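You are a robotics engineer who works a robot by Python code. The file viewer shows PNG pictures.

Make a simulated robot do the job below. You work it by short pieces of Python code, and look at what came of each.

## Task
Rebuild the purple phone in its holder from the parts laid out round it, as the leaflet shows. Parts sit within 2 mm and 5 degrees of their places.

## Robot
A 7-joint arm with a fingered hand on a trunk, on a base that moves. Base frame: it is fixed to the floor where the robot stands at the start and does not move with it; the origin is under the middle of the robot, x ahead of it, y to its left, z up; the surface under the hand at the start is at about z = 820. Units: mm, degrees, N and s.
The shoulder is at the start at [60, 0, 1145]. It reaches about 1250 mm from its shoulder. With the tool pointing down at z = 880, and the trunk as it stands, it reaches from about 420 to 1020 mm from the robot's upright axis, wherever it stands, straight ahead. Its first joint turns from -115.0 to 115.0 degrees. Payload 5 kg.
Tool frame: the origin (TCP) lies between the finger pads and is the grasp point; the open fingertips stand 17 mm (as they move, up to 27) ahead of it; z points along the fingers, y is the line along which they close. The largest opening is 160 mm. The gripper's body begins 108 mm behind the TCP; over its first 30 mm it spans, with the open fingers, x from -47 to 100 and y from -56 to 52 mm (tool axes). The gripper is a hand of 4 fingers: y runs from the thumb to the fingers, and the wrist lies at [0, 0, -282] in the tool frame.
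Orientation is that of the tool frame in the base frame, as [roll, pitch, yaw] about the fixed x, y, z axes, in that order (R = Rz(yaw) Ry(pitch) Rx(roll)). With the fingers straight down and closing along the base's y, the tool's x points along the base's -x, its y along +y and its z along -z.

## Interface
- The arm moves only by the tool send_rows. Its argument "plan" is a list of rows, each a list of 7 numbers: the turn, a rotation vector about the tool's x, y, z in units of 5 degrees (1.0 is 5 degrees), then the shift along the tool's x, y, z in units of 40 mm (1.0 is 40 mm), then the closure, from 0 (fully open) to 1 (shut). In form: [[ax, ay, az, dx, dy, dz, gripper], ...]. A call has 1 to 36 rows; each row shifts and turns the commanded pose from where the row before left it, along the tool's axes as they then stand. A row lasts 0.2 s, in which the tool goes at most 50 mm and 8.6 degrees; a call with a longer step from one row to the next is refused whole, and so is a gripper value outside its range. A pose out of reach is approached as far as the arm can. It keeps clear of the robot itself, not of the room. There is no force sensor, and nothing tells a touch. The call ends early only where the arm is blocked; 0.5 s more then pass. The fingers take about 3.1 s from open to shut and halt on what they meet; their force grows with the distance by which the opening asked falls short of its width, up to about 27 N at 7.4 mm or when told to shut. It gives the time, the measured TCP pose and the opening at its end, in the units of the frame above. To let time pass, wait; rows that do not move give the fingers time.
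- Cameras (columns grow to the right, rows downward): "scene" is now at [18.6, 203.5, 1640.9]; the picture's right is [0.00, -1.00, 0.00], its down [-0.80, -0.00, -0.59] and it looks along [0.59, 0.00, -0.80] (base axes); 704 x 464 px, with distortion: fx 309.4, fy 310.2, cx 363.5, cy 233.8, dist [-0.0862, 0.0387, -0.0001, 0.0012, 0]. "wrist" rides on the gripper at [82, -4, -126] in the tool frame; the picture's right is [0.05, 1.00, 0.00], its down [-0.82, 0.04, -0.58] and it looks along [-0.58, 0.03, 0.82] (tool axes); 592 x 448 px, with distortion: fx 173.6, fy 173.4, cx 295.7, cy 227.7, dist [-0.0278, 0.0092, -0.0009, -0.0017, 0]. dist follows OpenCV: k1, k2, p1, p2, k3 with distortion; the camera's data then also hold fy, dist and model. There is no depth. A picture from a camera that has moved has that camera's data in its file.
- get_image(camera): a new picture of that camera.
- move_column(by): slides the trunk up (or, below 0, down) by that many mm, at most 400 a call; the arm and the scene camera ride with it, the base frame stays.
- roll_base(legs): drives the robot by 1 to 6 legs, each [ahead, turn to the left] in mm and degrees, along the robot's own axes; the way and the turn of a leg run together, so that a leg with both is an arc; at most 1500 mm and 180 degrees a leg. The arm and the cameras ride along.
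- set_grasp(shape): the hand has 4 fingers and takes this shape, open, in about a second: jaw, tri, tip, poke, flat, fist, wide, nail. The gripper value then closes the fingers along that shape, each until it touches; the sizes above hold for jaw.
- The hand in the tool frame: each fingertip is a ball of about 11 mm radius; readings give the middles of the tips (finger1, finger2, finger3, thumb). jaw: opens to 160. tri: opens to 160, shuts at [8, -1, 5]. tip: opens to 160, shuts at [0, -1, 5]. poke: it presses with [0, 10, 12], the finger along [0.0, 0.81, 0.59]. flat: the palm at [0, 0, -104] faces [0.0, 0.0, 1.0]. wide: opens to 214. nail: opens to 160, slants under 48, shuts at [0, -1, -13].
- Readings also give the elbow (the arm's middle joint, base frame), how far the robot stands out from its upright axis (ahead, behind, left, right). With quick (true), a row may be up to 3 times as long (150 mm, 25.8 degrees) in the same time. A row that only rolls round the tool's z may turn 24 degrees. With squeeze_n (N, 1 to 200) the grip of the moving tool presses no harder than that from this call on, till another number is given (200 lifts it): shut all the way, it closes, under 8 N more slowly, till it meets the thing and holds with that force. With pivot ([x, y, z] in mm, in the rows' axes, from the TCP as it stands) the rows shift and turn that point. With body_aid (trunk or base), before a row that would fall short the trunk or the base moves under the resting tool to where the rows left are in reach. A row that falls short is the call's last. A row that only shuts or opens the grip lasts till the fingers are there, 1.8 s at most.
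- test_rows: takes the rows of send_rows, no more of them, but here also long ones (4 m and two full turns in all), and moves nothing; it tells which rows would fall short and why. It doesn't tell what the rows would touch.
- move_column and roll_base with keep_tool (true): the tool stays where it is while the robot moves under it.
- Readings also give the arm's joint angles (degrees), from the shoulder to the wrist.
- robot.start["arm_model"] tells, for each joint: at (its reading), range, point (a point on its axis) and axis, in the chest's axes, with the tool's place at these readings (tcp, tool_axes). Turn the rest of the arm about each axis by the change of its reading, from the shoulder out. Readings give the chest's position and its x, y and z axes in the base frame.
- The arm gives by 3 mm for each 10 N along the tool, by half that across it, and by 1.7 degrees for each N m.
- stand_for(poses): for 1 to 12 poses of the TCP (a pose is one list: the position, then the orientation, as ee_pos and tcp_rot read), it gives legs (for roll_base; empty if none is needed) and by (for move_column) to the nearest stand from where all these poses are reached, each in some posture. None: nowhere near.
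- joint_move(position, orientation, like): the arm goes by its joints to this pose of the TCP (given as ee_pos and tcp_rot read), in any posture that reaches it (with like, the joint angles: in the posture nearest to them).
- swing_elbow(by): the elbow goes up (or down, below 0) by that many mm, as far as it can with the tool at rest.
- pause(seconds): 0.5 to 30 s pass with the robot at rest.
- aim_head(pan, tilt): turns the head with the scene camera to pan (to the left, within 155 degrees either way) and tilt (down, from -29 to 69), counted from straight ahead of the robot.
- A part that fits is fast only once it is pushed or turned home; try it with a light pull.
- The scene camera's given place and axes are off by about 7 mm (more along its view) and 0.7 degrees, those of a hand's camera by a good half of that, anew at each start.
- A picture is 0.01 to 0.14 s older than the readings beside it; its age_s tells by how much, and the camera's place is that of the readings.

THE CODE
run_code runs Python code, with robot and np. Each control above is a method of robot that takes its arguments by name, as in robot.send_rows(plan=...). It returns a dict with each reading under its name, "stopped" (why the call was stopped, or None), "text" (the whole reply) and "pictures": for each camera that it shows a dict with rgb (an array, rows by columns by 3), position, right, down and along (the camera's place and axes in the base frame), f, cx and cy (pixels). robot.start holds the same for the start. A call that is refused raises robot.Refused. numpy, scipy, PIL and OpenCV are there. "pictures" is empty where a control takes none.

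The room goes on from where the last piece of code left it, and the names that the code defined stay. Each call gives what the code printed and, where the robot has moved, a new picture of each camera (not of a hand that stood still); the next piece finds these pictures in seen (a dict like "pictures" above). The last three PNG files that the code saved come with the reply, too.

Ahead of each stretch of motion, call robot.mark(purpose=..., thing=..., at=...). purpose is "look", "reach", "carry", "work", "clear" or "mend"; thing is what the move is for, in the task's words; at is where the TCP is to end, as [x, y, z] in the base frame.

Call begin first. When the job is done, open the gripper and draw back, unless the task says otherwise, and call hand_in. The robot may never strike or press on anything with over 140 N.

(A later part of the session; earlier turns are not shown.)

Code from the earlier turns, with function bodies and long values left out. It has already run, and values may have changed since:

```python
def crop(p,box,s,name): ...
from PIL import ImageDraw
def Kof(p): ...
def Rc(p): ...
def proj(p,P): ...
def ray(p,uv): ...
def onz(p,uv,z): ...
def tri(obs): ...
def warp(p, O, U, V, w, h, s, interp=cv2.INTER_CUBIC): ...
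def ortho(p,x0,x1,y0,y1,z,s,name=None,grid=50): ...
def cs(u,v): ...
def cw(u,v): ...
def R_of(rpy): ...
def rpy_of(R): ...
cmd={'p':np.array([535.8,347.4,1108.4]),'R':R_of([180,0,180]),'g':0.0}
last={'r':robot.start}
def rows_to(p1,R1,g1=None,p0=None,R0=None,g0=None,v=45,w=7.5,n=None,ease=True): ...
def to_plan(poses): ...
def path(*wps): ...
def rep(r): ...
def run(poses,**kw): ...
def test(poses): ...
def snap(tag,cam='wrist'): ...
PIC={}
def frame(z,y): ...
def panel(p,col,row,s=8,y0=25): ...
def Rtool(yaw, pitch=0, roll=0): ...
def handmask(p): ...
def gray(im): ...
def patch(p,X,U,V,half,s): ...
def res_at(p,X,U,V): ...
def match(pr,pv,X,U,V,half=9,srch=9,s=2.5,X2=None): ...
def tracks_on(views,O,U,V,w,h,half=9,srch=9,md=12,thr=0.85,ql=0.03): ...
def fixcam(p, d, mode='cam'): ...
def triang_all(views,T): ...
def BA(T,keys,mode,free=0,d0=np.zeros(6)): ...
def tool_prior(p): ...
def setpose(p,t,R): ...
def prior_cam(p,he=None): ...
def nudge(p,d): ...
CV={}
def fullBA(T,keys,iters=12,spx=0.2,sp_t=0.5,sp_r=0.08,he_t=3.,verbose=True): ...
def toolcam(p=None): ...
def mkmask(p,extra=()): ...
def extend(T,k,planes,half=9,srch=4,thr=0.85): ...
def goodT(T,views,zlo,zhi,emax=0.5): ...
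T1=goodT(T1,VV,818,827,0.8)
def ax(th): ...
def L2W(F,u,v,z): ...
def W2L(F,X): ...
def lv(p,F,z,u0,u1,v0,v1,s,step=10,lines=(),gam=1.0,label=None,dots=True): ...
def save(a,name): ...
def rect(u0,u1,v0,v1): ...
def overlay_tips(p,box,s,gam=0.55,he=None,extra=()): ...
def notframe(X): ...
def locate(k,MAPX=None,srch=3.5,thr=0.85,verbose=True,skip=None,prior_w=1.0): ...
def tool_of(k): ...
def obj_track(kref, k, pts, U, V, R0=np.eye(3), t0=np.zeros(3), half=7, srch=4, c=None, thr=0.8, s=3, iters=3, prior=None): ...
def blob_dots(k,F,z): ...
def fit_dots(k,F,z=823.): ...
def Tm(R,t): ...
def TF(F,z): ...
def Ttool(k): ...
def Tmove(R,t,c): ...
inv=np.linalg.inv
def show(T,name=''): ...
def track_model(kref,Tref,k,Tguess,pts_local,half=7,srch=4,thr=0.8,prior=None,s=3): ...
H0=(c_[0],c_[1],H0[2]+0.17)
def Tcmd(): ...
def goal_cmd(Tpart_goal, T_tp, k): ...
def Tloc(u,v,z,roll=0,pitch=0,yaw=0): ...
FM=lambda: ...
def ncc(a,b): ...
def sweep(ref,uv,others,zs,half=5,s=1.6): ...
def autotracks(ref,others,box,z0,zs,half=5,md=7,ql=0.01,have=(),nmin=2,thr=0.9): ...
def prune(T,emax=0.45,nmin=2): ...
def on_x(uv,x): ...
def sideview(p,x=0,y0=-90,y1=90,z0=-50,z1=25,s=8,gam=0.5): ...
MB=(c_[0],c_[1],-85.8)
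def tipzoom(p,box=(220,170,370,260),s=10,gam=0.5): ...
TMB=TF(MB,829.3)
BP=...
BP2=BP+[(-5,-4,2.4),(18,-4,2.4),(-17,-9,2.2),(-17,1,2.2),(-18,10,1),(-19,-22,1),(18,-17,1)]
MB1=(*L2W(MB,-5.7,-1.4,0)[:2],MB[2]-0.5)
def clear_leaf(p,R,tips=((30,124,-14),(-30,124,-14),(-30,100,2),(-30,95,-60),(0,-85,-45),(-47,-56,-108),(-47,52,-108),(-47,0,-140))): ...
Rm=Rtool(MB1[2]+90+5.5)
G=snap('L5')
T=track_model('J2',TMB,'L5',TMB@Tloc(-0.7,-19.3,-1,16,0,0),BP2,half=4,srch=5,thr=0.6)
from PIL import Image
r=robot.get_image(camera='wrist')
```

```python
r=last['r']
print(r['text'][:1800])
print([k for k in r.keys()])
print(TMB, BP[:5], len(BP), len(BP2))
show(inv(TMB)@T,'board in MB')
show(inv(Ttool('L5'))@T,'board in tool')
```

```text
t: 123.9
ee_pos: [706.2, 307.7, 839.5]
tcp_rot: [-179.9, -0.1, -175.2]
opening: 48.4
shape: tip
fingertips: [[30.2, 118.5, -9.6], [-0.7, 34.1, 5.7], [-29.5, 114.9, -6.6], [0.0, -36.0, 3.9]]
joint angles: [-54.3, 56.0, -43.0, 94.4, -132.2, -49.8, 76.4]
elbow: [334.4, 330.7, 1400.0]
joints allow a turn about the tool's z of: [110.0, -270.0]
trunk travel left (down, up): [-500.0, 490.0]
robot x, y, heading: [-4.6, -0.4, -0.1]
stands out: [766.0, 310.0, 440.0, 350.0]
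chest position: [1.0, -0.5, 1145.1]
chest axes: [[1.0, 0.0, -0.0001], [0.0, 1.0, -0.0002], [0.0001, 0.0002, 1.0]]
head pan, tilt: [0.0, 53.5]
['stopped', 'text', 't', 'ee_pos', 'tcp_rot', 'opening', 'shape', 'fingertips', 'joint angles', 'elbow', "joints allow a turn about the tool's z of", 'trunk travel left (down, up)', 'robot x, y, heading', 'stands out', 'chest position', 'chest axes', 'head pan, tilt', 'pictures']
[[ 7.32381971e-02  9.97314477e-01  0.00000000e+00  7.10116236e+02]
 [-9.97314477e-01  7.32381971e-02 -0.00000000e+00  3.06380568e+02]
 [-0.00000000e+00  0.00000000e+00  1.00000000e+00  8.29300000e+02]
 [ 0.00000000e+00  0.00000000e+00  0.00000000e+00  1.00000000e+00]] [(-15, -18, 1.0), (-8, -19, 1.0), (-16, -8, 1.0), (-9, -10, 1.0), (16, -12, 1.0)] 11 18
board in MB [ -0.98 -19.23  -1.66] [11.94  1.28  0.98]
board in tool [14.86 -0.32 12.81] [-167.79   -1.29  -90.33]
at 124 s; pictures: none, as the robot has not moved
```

```python
robot.mark(purpose='reach',thing='green main board',at=[710.4,307.5,839.8])
d=np.array([np.cos(np.radians(4.7)),np.sin(np.radians(4.7)),0])
p1=cmd['p']+4*d+[0,0,0.2]
r=run(path(dict(p=p1,n=2),dict(g=0.73,n=2),dict(g=0.765,n=2),dict(n=3)),squeeze_n=8)
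print(r['opening'],r['fingertips'])
G=snap('M1'); mkmask(G); locate('M1')
T1=track_model('J2',TMB,'M1',T,BP2,half=4)
show(inv(TMB)@T1,'board in MB'); show(inv(Ttool('M1'))@T1,'in tool')
save(overlay_tips(G,(225,140,365,250),8),'z.png')
```

```text
t 126.5 pos [709.4, 307.2, 840.2] rot [-179.9, -0.1, -175.2] err [-1.  -0.3  0.4] [-0.1  0.1  0.1] open 37.9 stopped None
37.9 [[30.0, 123.6, -14.6], [0.0, 28.9, 6.7], [-29.8, 125.2, -14.9], [-0.2, -32.1, 4.5]]
M1 n 57 med 0.38 corr [0.03 0.15 0.07 0.5  0.23 0.67] sd [0.11 0.1  0.05] tcp [709.27 307.62 840.74] vs cmd [-1.13  0.16  0.94] [-0.1   0.32  0.17]
Traceback (most recent call last):
  File "code79", line 7, in <module>
    T1=track_model('J2',TMB,'M1',T,BP2,half=4)
  File "code40", line 6, in track_model
    R,t,c=obj_track(kref,k,pts,Tref[:3,0],-Tref[:3,1],R0=R0,t0=t0,c=c,half=half,srch=srch,thr=thr,prior=pr,s=s)
          ~~~~~~~~~^^^^^^^^^^^^^^^^^^^^^^^^^^^^^^^^^^^^^^^^^^^^^^^^^^^^^^^^^^^^^^^^^^^^^^^^^^^^^^^^^^^^^^^^^^^^
  File "code30", line 16, in obj_track
    sol=least_squares(f,np.r_[np.degrees(Rot.from_matrix(R).as_rotvec()),t],loss='soft_l1'); R=Rot.from_rotvec(np.radians(sol.x[:3])).as_matrix(); t=sol.x[3:]
  File "code30", line 14, in f
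    e=(proj(cv,(Xs-c)@Rot.from_rotvec(np.radians(d[:3])).as_matrix().T+c+d[3:])-us).ravel()/0.15
                ~~^~
ValueError: operands could not be broadcast together with shapes (0,) (3,)
at 127 s; pictures: scene, wrist
```

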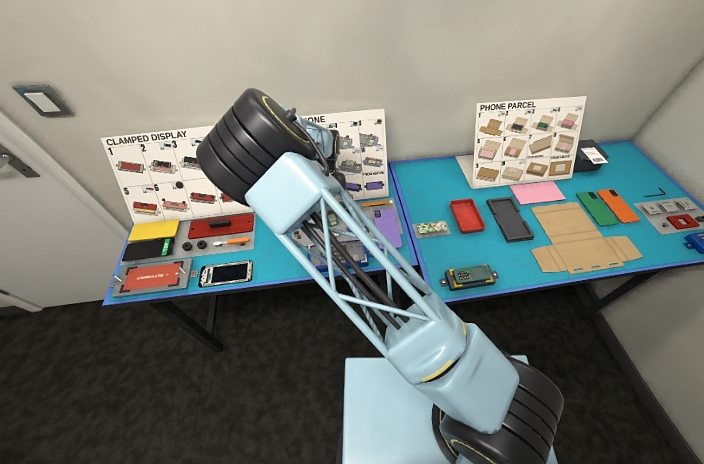

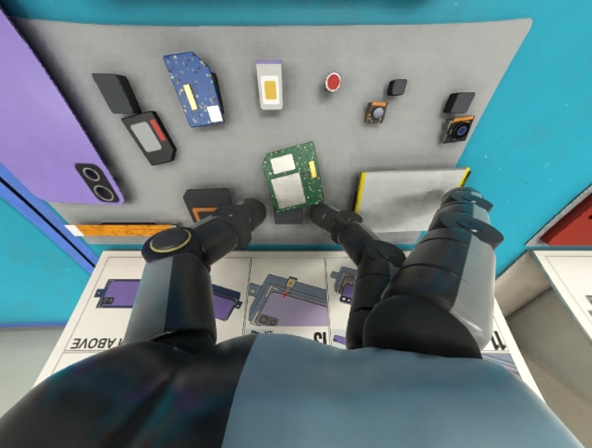

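```python
save(overlay_tips(G,(225,125,365,240),8),'z.png')
save(np.hstack([lv('L5',MB,826,-50,50,-70,30,6,gam=0.7),lv('M1',MB,826,-50,50,-70,30,6,gam=0.7)]),'z2.png')
```

```text
at 127 s; pictures: z.png, z2.png
```

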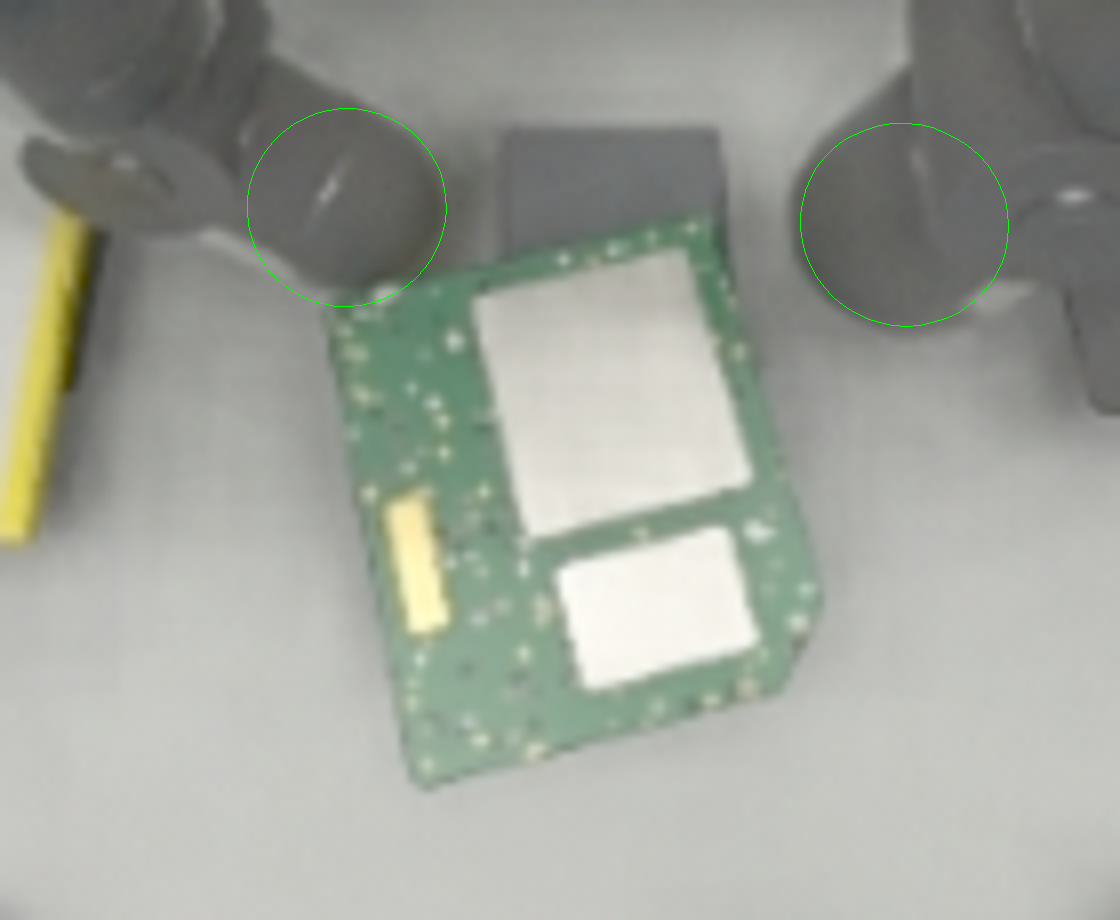

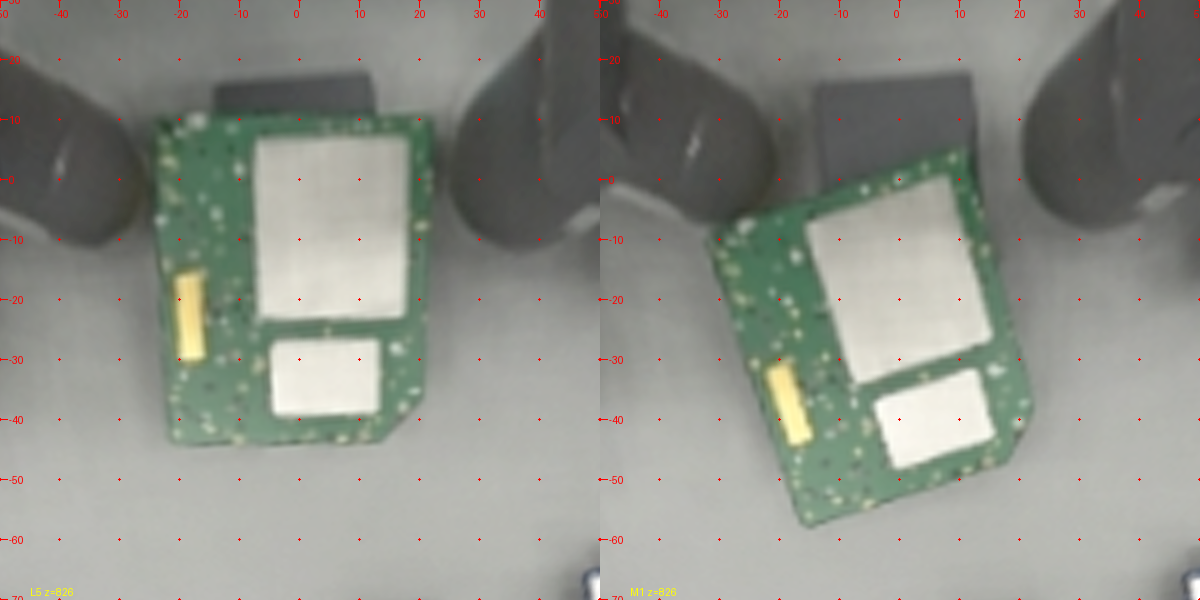

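```python
for k,p in PIC.items():
    if p.get('fingertips') is not None:
        print(k,p.get('shape'),p.get('opening'),np.round(p['cmd'][0],1) if 'cmd' in p else None,p['fingertips'])
Tg=TMB@Tloc(-4.5,-27.5,-2.8,roll=10,pitch=-2.5,yaw=16)
T1=track_model('J2',TMB,'M1',Tg,BP2,half=4,srch=5,thr=0.7)
show(inv(TMB)@T1,'board in MB'); show(inv(Ttool('M1'))@T1,'in tool')
for q in [(-21.6,-24.6,0),(14,-24.6,0),(21.6,-17,0),(21.6,24.6,0),(-21.6,24.6,0)]:
    print(q,np.round((inv(TMB)@T1@np.r_[q,1])[:3]+[0,0,829.3],1))
```

```text
W0 None None [ 535.8  347.4 1108.4] [[30.1, 90.4, 7.2], [0.0, 90.0, 7.0], [-30.1, 89.4, 7.3], [0.7, -91.9, 4.4]]
A jaw 160.1 [ 820.5  314.7 1071.4] [[29.7, 90.4, 5.9], [0.2, 90.1, 5.2], [-30.6, 89.5, 6.1], [0.7, -91.9, 4.4]]
SA jaw 160.1 [ 820.5  314.7 1071.4] [[29.7, 90.4, 5.9], [0.2, 90.1, 5.2], [-30.6, 89.5, 6.1], [0.7, -91.9, 4.4]]
B jaw 160.1 [776.4 348.7 970.2] [[29.7, 90.4, 5.9], [0.2, 90.1, 5.2], [-30.6, 89.5, 6.1], [0.7, -91.9, 4.4]]
C jaw 160.1 [685.2 238.8 901.2] [[29.7, 90.4, 5.9], [0.2, 90.1, 5.2], [-30.6, 89.5, 6.1], [0.7, -91.9, 4.4]]
D jaw 160.1 [655.2 380.2 883.5] [[29.7, 90.4, 5.9], [0.2, 90.1, 5.2], [-30.6, 89.5, 6.1], [0.7, -91.9, 4.4]]
E jaw 99.0 [579. 478. 885.] [[30.6, 58.2, 6.6], [0.6, 57.7, 5.9], [-29.5, 58.4, 6.0], [1.2, -62.1, 5.0]]
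F1 jaw 88.0 [578.8 487.3 839. ] [[30.0, 53.5, 6.9], [-0.3, 53.4, 5.6], [-30.2, 53.7, 6.3], [-0.2, -57.0, 3.8]]
F2 jaw 88.0 [578.8 487.3 839. ] [[30.0, 53.5, 6.9], [-0.3, 53.4, 5.6], [-30.2, 53.7, 6.3], [-0.2, -57.0, 3.8]]
F3 jaw 87.5 [551.2 474.8 838.2] [[30.6, 55.5, 5.6], [-0.3, 53.4, 5.6], [-30.2, 53.7, 6.3], [-0.2, -57.0, 3.8]]
G jaw 53.3 [551.2 469.8 883.2] [[30.0, 37.2, 7.7], [0.1, 38.6, 7.6], [-30.2, 39.2, 6.1], [0.5, -39.0, 3.6]]
F4 jaw 85.9 [552.7 473.8 834.8] [[30.0, 53.7, 6.0], [0.6, 54.6, 5.6], [-29.9, 52.8, 6.8], [0.0, -55.6, 4.7]]
G2 jaw 60.8 [552.7 473.8 852.8] [[29.5, 42.2, 5.9], [0.7, 41.1, 6.4], [-30.3, 41.1, 6.2], [0.0, -43.4, 3.9]]
F5 jaw 80.8 [552.7 473.7 836. ] [[31.2, 51.3, 6.0], [-1.0, 50.9, 5.8], [-30.2, 50.8, 5.9], [0.3, -52.8, 4.3]]
F6 jaw 74.1 [552.7 473.7 836. ] [[30.3, 46.7, 5.9], [0.8, 46.9, 5.7], [-30.1, 45.9, 6.2], [-0.5, -50.5, 3.9]]
G3 jaw 70.6 [552.7 473.7 838.5] [[29.3, 45.7, 6.2], [0.1, 44.3, 6.4], [-30.2, 44.6, 7.0], [-0.6, -48.9, 4.7]]
G3b jaw 70.6 [552.7 473.7 838.5] [[29.3, 45.7, 6.2], [0.1, 44.3, 6.4], [-30.2, 44.6, 7.0], [-0.6, -48.9, 4.7]]
G4 jaw 67.3 [552.7 473.7 842.5] [[29.2, 42.7, 6.2], [-0.6, 43.9, 6.7], [-30.1, 43.9, 6.8], [-0.1, -47.7, 4.3]]
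G5 jaw 61.8 [552.7 473.7 842.5] [[30.1, 41.6, 6.1], [0.2, 40.3, 5.8], [-31.0, 39.6, 6.3], [-0.5, -43.5, 4.7]]
G6 jaw 69.5 [463.6 460.8 839. ] [[30.5, 44.7, 6.3], [0.8, 44.8, 5.9], [-30.0, 45.3, 6.2], [0.7, -48.2, 4.1]]
G7 tri 158.4 [433.1 455.2 852. ] [[30.2, 88.1, 7.3], [-0.1, 88.2, 8.0], [-30.0, 121.3, -12.1], [0.0, -90.4, 6.2]]
G8 tri 90.7 [432.7 454.7 833.2] [[29.5, 54.9, 6.4], [0.2, 55.5, 5.8], [-30.2, 124.4, -15.5], [0.5, -58.0, 4.5]]
G9 tri 70.1 [432.4 456.3 833.2] [[29.4, 43.6, 5.6], [0.3, 44.8, 5.7], [-29.5, 113.8, -6.6], [1.2, -49.3, 4.6]]
G10 tri 69.8 [432.4 456.3 839.2] [[29.4, 43.6, 5.6], [0.3, 44.8, 5.7], [-30.3, 97.4, 4.0], [1.2, -49.3, 4.6]]
G11 tri 69.8 [432.4 456.3 839.2] [[29.4, 43.6, 5.6], [0.3, 44.8, 5.7], [-30.3, 97.4, 4.0], [1.2, -49.3, 4.6]]
H1 tri 69.8 [531.3 309.8 869.9] [[29.4, 43.6, 5.6], [0.3, 44.8, 5.7], [-30.3, 97.4, 4.0], [1.2, -49.3, 4.6]]
H2 tri 69.8 [530.3 310.  869.2] [[29.4, 43.6, 5.6], [0.3, 44.8, 5.7], [-30.3, 97.4, 4.0], [1.2, -49.3, 4.6]]
H3 tri 69.8 [529.9 310.3 862.6] [[29.4, 43.6, 5.6], [0.3, 44.8, 5.7], [-30.3, 97.4, 4.0], [1.2, -49.3, 4.6]]
H4 tri 69.8 [530.3 310.3 859.8] [[29.4, 43.6, 5.6], [0.3, 44.8, 5.7], [-30.3, 97.4, 4.0], [1.2, -49.3, 4.6]]
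H5 tri 86.2 [530.3 310.3 859.8] [[30.3, 52.5, 6.1], [0.1, 54.2, 4.9], [-29.6, 119.0, -9.3], [-0.3, -56.1, 4.2]]
H6 tri 13.9 [534.7 273.2 860. ] [[30.3, 16.5, 5.8], [-0.3, 15.3, 6.0], [-29.8, 124.6, -14.4], [0.1, -18.4, 3.6]]
I1 tri 71.9 [612. 245. 893.] [[29.9, 47.2, 6.3], [0.2, 46.5, 6.0], [-29.7, 125.8, -15.2], [-0.3, -47.8, 4.4]]
I2 nail 158.9 [612. 245. 893.] [[30.1, 121.5, -12.7], [0.0, 90.1, 6.1], [-29.7, 125.8, -15.2], [0.2, -91.5, 4.0]]
J1 nail 56.6 [709.7 306.7 862. ] [[29.9, 124.2, -13.7], [-0.3, 35.6, -8.9], [-29.7, 125.8, -15.2], [-0.7, -41.0, -6.5]]
J1b nail 56.6 [709.7 306.7 862. ] [[29.9, 124.2, -13.7], [-0.3, 35.6, -8.9], [-29.7, 125.8, -15.2], [-0.7, -41.0, -6.5]]
J2 nail 46.1 [710.5 308.  843. ] [[30.4, 120.3, -11.4], [-0.4, 30.9, -11.8], [-29.5, 120.6, -11.9], [-0.8, -34.7, -13.9]]
J3 nail 46.5 [710.2 307.8 826.6] [[30.9, 125.8, -17.0], [0.2, 33.7, -11.4], [-29.3, 122.1, -12.3], [-0.8, -34.7, -13.9]]
J4 nail 30.8 [710.2 307.8 826.6] [[29.6, 122.5, -13.3], [0.1, 24.6, -12.7], [-30.9, 114.0, -5.5], [0.1, -29.3, -13.9]]
J5 nail 6.0 [710.2 307.8 840.6] [[29.9, 110.7, -4.5], [0.2, 10.4, -13.4], [-29.6, 100.6, 1.4], [-0.3, -17.6, -15.8]]
J6 nail 6.0 [710.2 307.8 840.6] [[29.9, 110.7, -4.5], [0.2, 10.4, -13.4], [-29.6, 100.6, 1.4], [-0.3, -17.6, -15.8]]
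J7 nail 0.2 [710.2 307.8 862.6] [[29.5, 107.3, -0.8], [-0.4, 6.7, -12.0], [-29.8, 106.9, -1.4], [0.4, -11.4, -14.1]]
K1 nail 11.6 [712.4 316.6 830.8] [[30.2, 125.2, -14.8], [0.8, 17.7, -11.8], [-30.1, 124.1, -14.4], [-0.7, -19.2, -14.3]]
K2 nail 11.6 [713.9 295.6 830.8] [[30.2, 125.2, -14.8], [0.8, 17.7, -11.8], [-30.1, 124.1, -14.4], [-0.7, -19.2, -14.3]]
K3 nail 12.1 [712.3 324.1 829.7] [[30.2, 125.2, -14.8], [0.8, 17.7, -11.8], [-30.1, 124.1, -14.4], [-0.7, -19.2, -14.3]]
K4 nail 12.7 [714.7 299.2 829.7] [[30.2, 125.2, -14.8], [0.8, 17.7, -11.8], [-30.1, 124.1, -14.4], [-0.7, -19.2, -14.3]]
K5 nail 41.0 [696.  369.4 834.6] [[30.2, 125.2, -14.8], [-0.3, 31.6, -12.0], [-30.1, 124.1, -14.4], [0.8, -34.0, -13.9]]
K6 nail 42.0 [691.7 392.  834.6] [[30.2, 125.2, -14.8], [-0.3, 31.6, -12.0], [-30.1, 124.1, -14.4], [-0.2, -35.6, -13.6]]
K7 nail 47.6 [710.2 318.2 835. ] [[30.2, 125.2, -14.8], [0.0, 33.4, -12.7], [-30.1, 124.1, -14.4], [0.0, -35.7, -13.4]]
K8 nail 47.5 [711.8 307.3 825.9] [[30.2, 125.2, -14.8], [0.0, 33.4, -12.7], [-30.1, 124.1, -14.4], [0.0, -35.7, -13.4]]
K9 nail 30.4 [711.8 307.3 825.9] [[30.4, 118.4, -8.5], [-0.5, 21.3, -13.1], [-29.7, 112.3, -6.2], [-0.2, -27.8, -15.3]]
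K10 nail 30.4 [711.8 307.3 825.9] [[30.4, 118.4, -8.5], [-0.5, 21.3, -13.1], [-29.7, 112.3, -6.2], [-0.2, -27.8, -15.3]]
S2 nail 30.4 [711.8 307.3 825.9] [[30.4, 118.4, -8.5], [-0.5, 21.3, -13.1], [-29.7, 112.3, -6.2], [-0.2, -27.8, -15.3]]
K11 nail 48.2 [711.8 307.3 839.9] [[29.4, 125.3, -14.3], [0.4, 34.7, -10.7], [-29.7, 122.3, -12.2], [-0.1, -34.4, -13.7]]
K12 nail 48.0 [712.9 312.6 824.2] [[29.8, 124.7, -14.8], [-0.2, 32.8, -12.2], [-30.1, 124.9, -14.7], [-0.3, -36.2, -13.4]]
K13 nail 47.4 [713.2 308.6 824.2] [[29.8, 124.7, -14.8], [-0.2, 33.5, -11.2], [-30.1, 124.9, -14.7], [0.3, -35.6, -14.3]]
K14 nail 47.3 [713.4 307.8 824. ] [[29.8, 124.7, -14.8], [0.3, 33.2, -12.1], [-30.1, 124.9, -14.7], [-0.3, -36.3, -14.6]]
K15 nail 38.8 [713.4 307.8 824. ] [[30.0, 123.1, -12.6], [0.0, 29.6, -12.2], [-29.5, 118.3, -9.3], [-0.1, -31.7, -14.3]]
K16 nail 21.5 [713.4 307.8 842. ] [[30.0, 100.9, 1.4], [0.0, 18.7, -13.5], [-30.3, 100.1, 2.2], [-0.3, -22.1, -14.9]]
L1 tip 61.5 [706.6 313.1 856. ] [[30.0, 121.1, -10.5], [-0.4, 36.5, 6.2], [-30.0, 124.3, -14.1], [0.5, -48.4, 3.9]]
L2 tip 48.8 [708.9 312.  838.3] [[29.9, 121.9, -12.8], [-0.4, 34.7, 6.3], [-29.9, 123.0, -12.9], [-0.2, -37.0, 3.9]]
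L3 tip 41.0 [725.5 313.1 840.4] [[30.0, 117.7, -9.2], [-0.9, 30.2, 6.5], [-30.2, 112.9, -4.8], [0.8, -31.8, 4.1]]
L4 tip 40.5 [707.4 307.9 840.4] [[30.1, 112.0, -5.8], [-0.9, 30.2, 6.5], [-30.7, 110.7, -3.2], [0.6, -30.5, 3.9]]
L5 tip 48.4 [706.4 307.1 839.6] [[30.2, 118.5, -9.6], [-0.7, 34.1, 5.7], [-29.5, 114.9, -6.6], [0.0, -36.0, 3.9]]
M1 tip 37.9 [710.4 307.5 839.8] [[30.0, 123.6, -14.6], [0.0, 28.9, 6.7], [-29.8, 125.2, -14.9], [-0.2, -32.1, 4.5]]
M1 n 17 rms 0.19 rot [-1.59 -4.92 17.44] t [-28.37  -2.4   -4.33] sd [1.52 2.65 0.3  0.11 0.05 0.44]
board in MB [ -3.19 -28.25  -3.34] [ 4.43 -2.64 17.35]
in tool [27.39  2.23 14.93] [-175.24    2.66 -106.66]
(-21.6, -24.6, 0) [-16.4 -58.1 823.1]
(14, -24.6, 0) [ 17.6 -47.5 824.7]
(21.6, -17, 0) [ 22.5 -38.  825.6]
(21.6, 24.6, 0) [ 10.    1.6 828.9]
(-21.6, 24.6, 0) [-31.2 -11.3 826.9]
at 127 s; pictures: none, as the robot has not moved
```

```python
def zz(k,box=(235,150,355,235),s=6,gam=0.5):
    p=PIC[k]; a=(255*(p['rgb']/255.)**gam).astype(np.uint8); im=Image.fromarray(a).crop(box); im=im.resize((im.width*s,im.height*s),Image.BICUBIC).rotate(180)
    ImageDraw.Draw(im).text((5,5),k,fill='red'); return np.array(im)
save(np.vstack([np.hstack([zz('K14'),zz('K15')]),np.hstack([zz('K16'),zz('K11')])]),'z.png')
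save(np.vstack([np.hstack([zz('J3'),zz('J4')]),np.hstack([zz('J5'),zz('J7')])]),'z2.png')
save(np.vstack([np.hstack([zz('K8'),zz('K9')]),np.hstack([zz('K1'),zz('K7')])]),'z3.png')
```

```text
at 127 s; pictures: z.png, z2.png, z3.png
```

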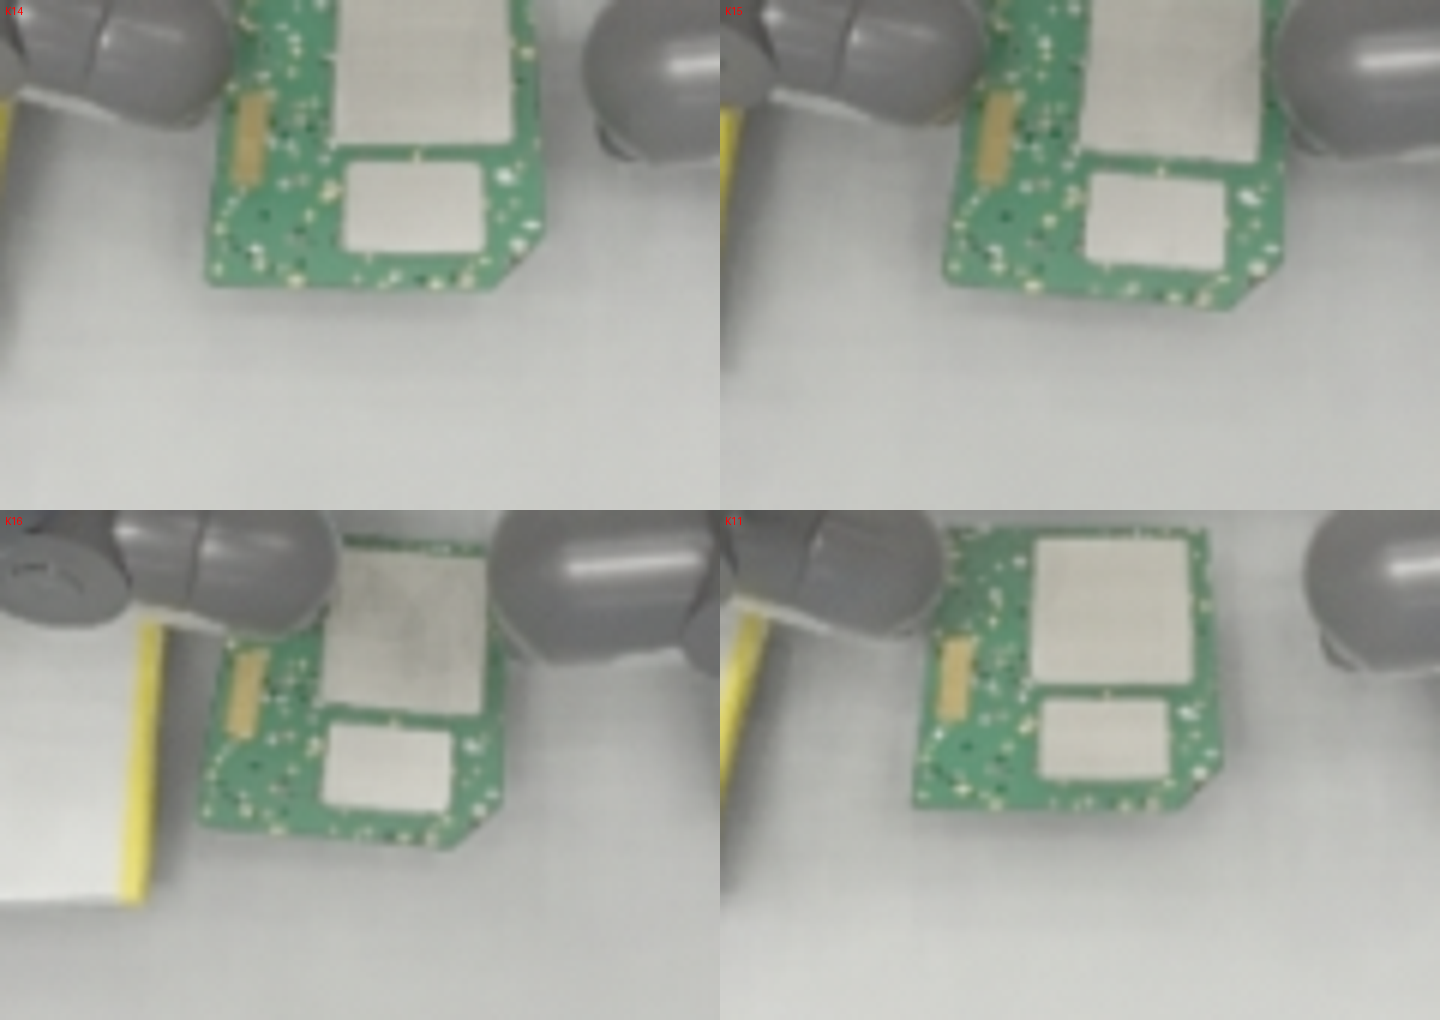

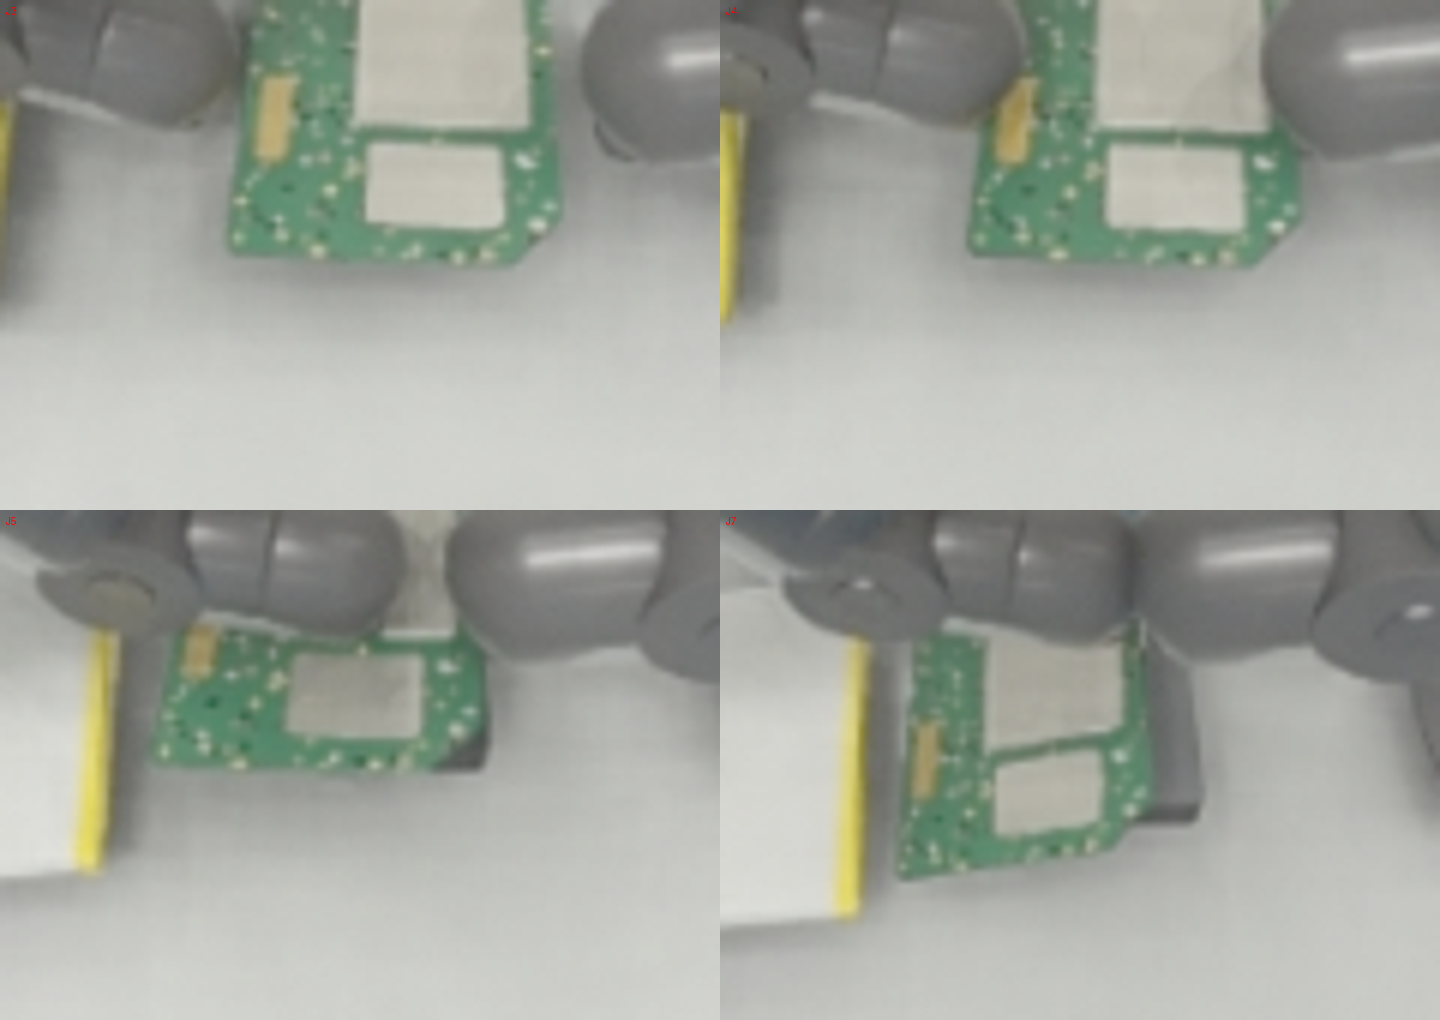

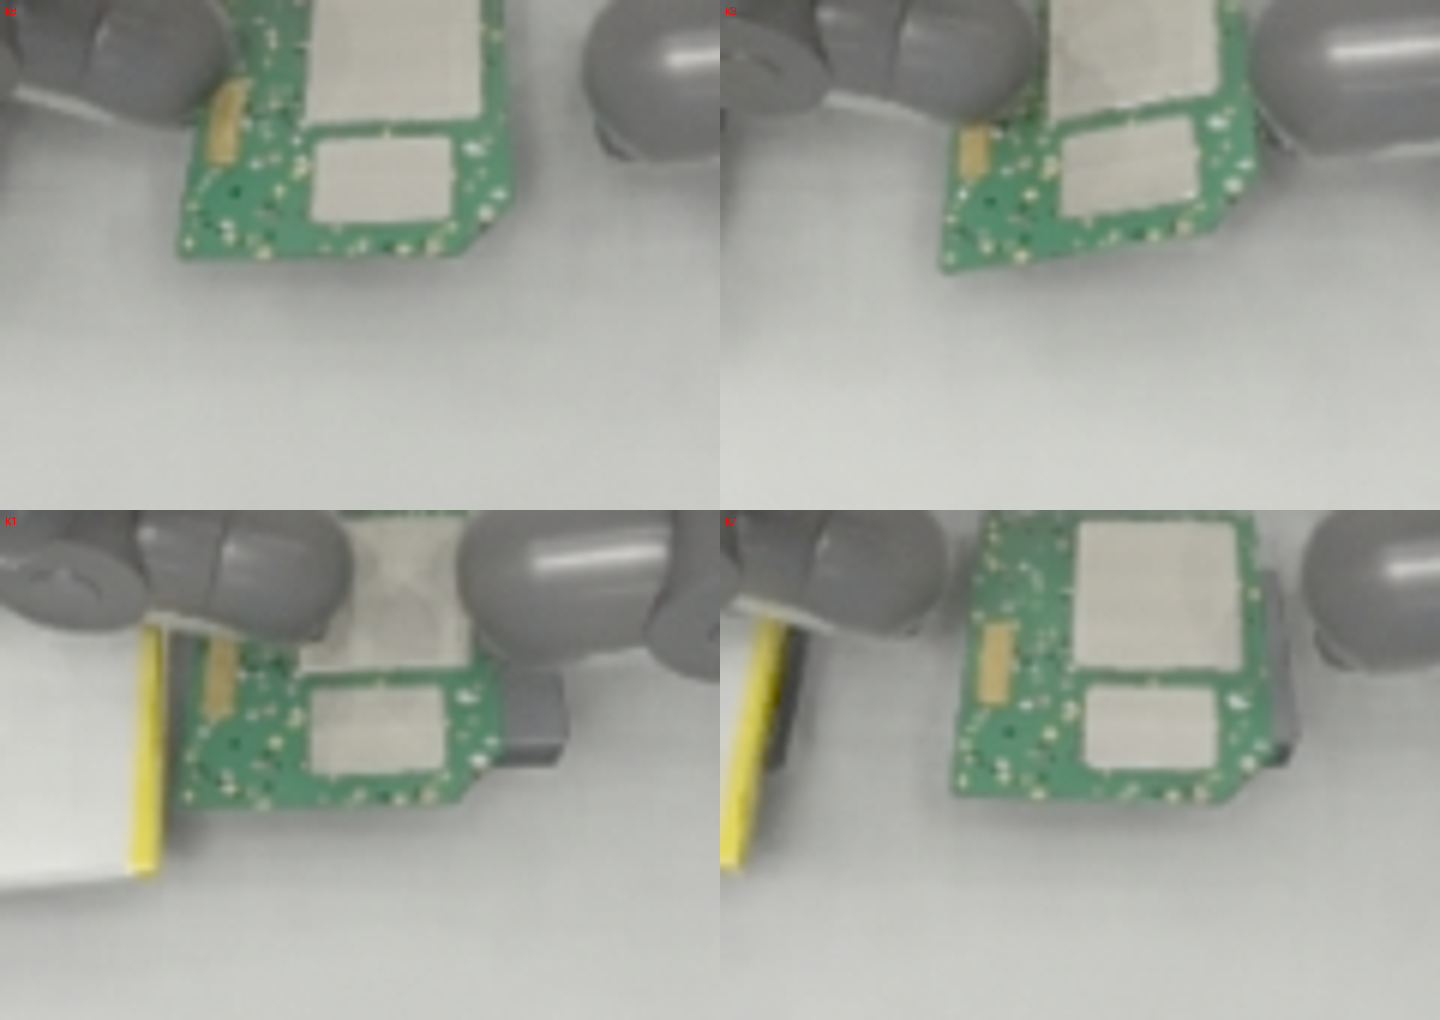

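```python
save(np.vstack([lv('M1',MB,826,-170,130,-120,50,4.4,step=20,gam=0.7),lv('M1',MB,834.3,-170,130,-70,40,4.4,step=20,gam=0.7)]),'z.png')
save(np.vstack([lv('I2',H0,852,-130,140,-60,60,5,step=20,gam=0.7),lv('I2',H0,845.7,-130,140,-60,60,5,step=20,gam=0.7)]),'z2.png')
```

```text
at 127 s; pictures: z.png, z2.png
```

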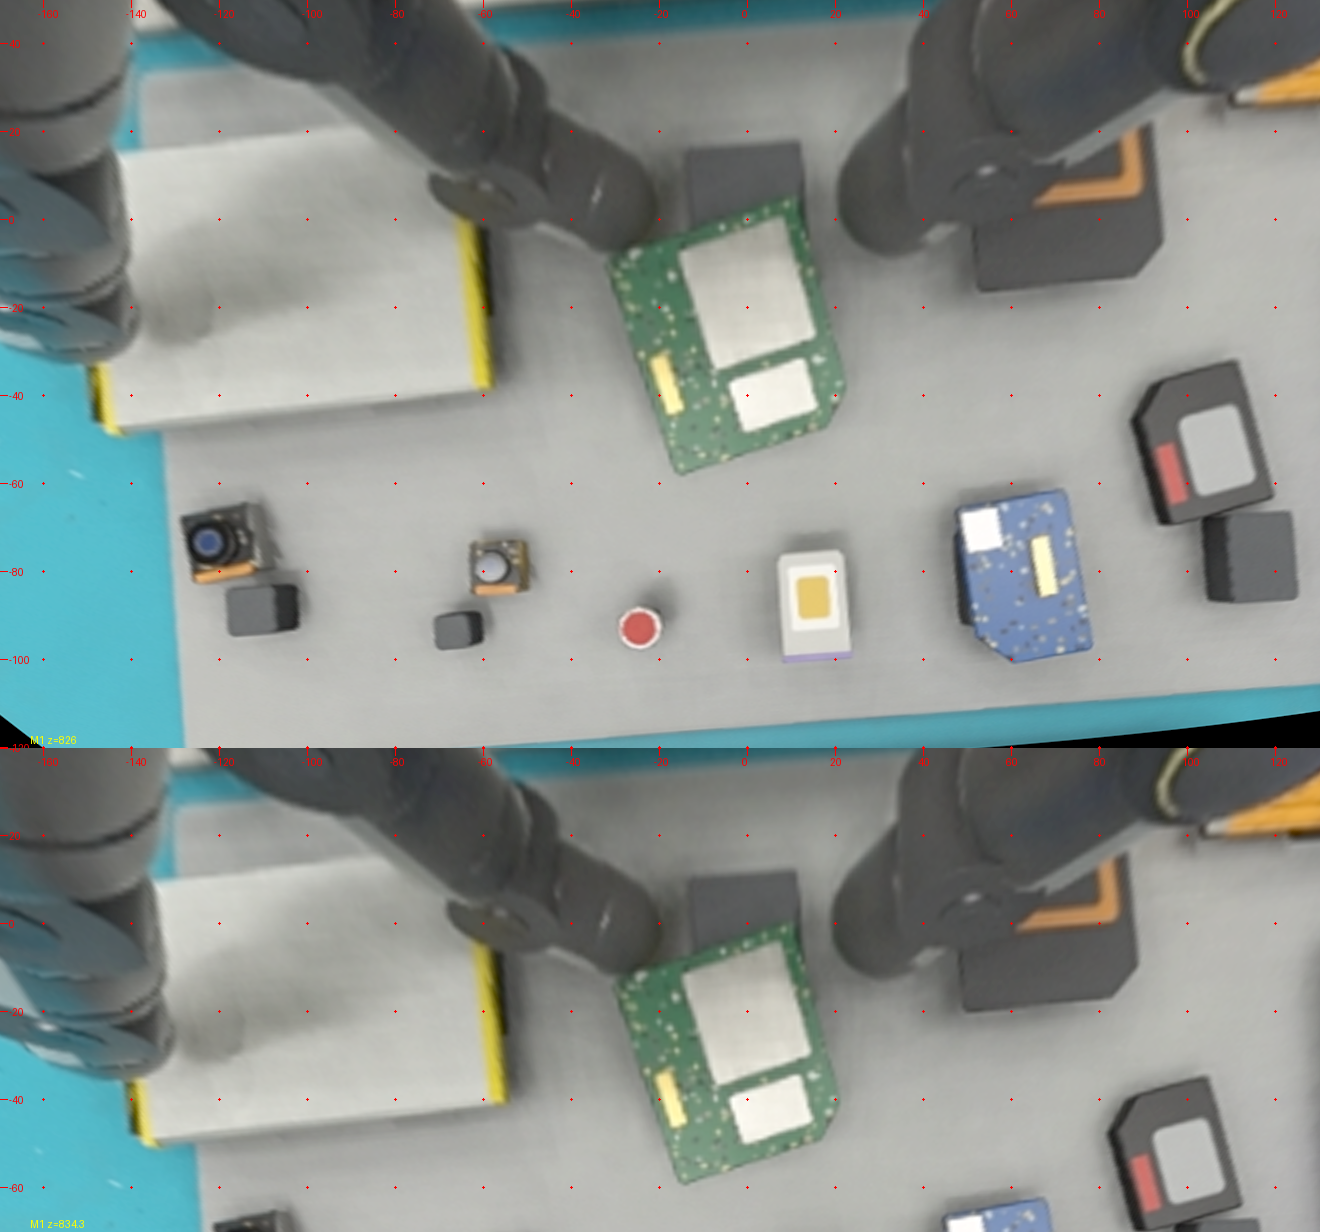

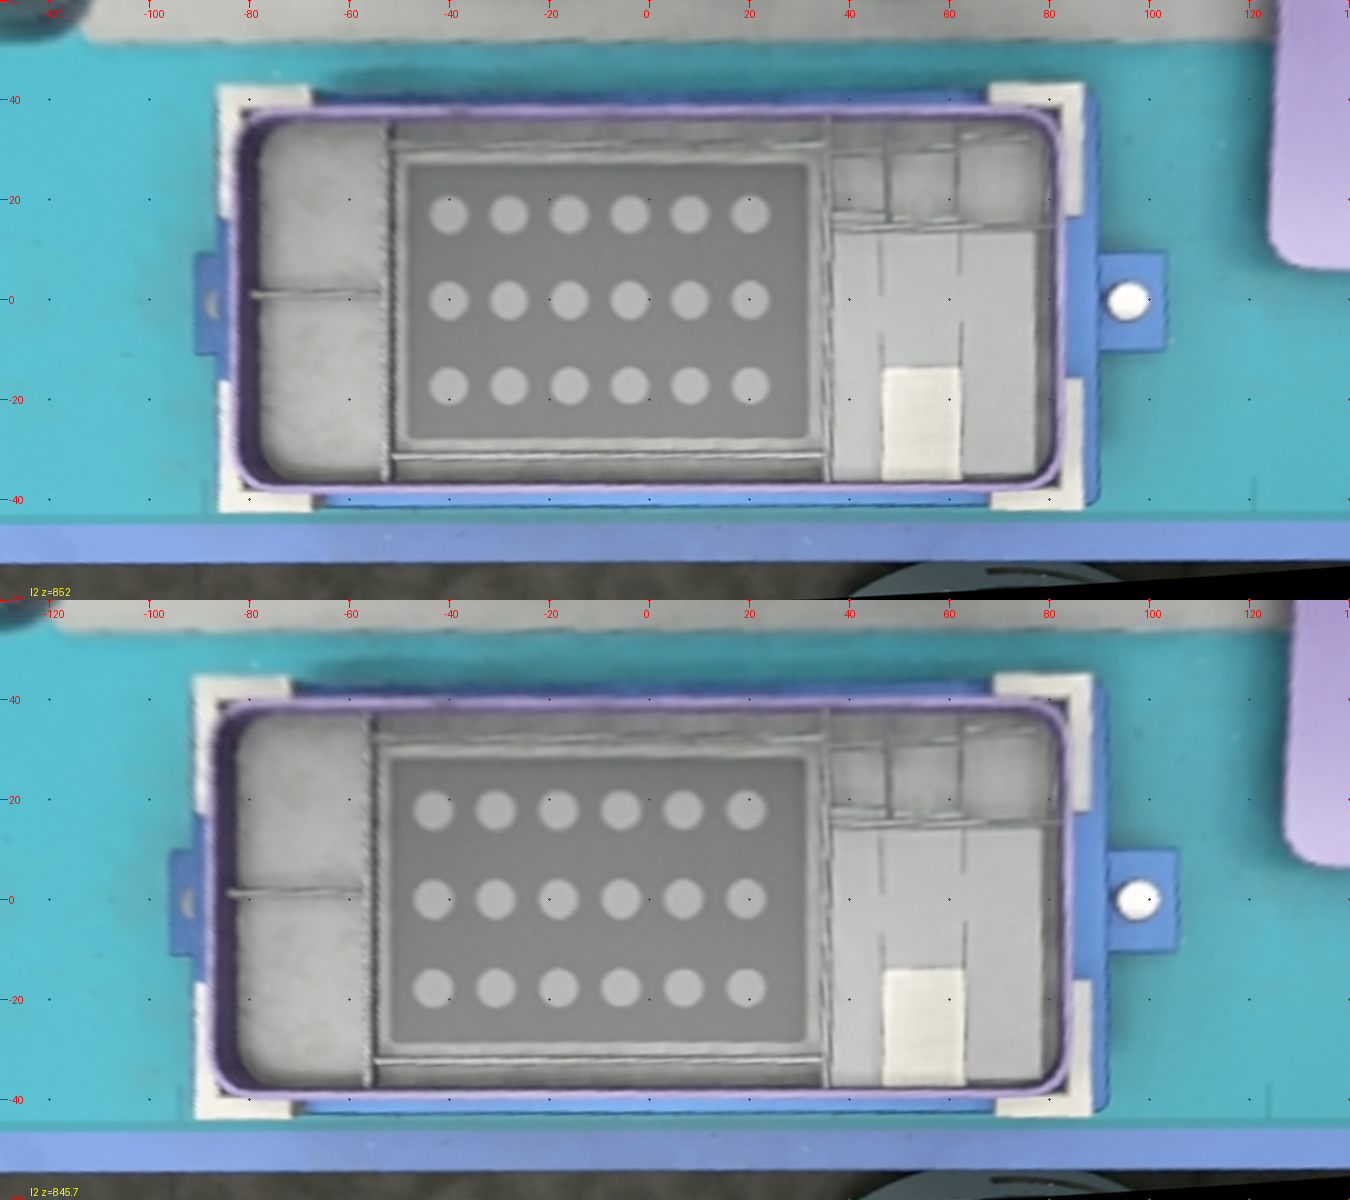

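```python
def MBp(u,v,z): return L2W(MB,u,v,z)
def Ry(a,pitch=0,roll=0): return Rtool(4.2+a,pitch,roll)   # yaw relative to MB
a=17.3; ca,sa=np.cos(np.radians(a)),np.sin(np.radians(a))
c=np.array([-3.2,-28.3])+11*np.array([-sa,ca])+1.0*np.array([ca,sa])*0
pg=MBp(c[0],c[1],840.0)+[1.0,0,0]
robot.mark(purpose='mend',thing='green main board',at=list(pg))
pm=cmd['p']+[-2,0,12]
r=run(path(dict(p=pm,g=0.67,n=2),dict(p=pg+[0,0,12],R=Ry(a),n=3),dict(p=pg+[0,0,6],n=2)),squeeze_n=8)
G=snap('M2'); mkmask(G); locate('M2')
T2=track_model('J2',TMB,'M2',T1,BP2,half=4,srch=5,thr=0.7)
show(inv(TMB)@T2,'board in MB'); show(inv(Ttool('M2'))@T2,'in tool')
print(r['fingertips'])
save(overlay_tips(G,(225,125,365,240),8),'z.png')
```

```text
t 128.5 pos [692.3, 311.1, 845.9] rot [-179.8, -0.1, -158.8] err [-0.6 -0.4 -0.1] [-0.2  0.  -0.3] open 52.3 stopped None
M2 n 57 med 0.33 corr [-0.03  0.12  0.05  0.97 -0.05  1.05] sd [0.1  0.1  0.06] tcp [692.48 311.34 847.12] vs cmd [-0.41 -0.19  1.12] [-0.22  0.18 -0.25]
M2 n 18 rms 0.2 rot [-1.32 -9.69 17.34] t [-28.38  -2.44  -4.69] sd [1.21 1.33 0.33 0.15 0.06 0.41]
board in MB [ -3.16 -28.25  -2.72] [ 9.13 -3.42 17.11]
in tool [11.36  0.33 20.59] [-170.62    3.28  -90.05]
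[[30.0, 123.6, -14.6], [0.3, 37.3, 5.3], [-29.8, 125.2, -14.9], [-0.3, -39.0, 4.8]]
at 129 s; pictures: scene, wrist, z.png
```

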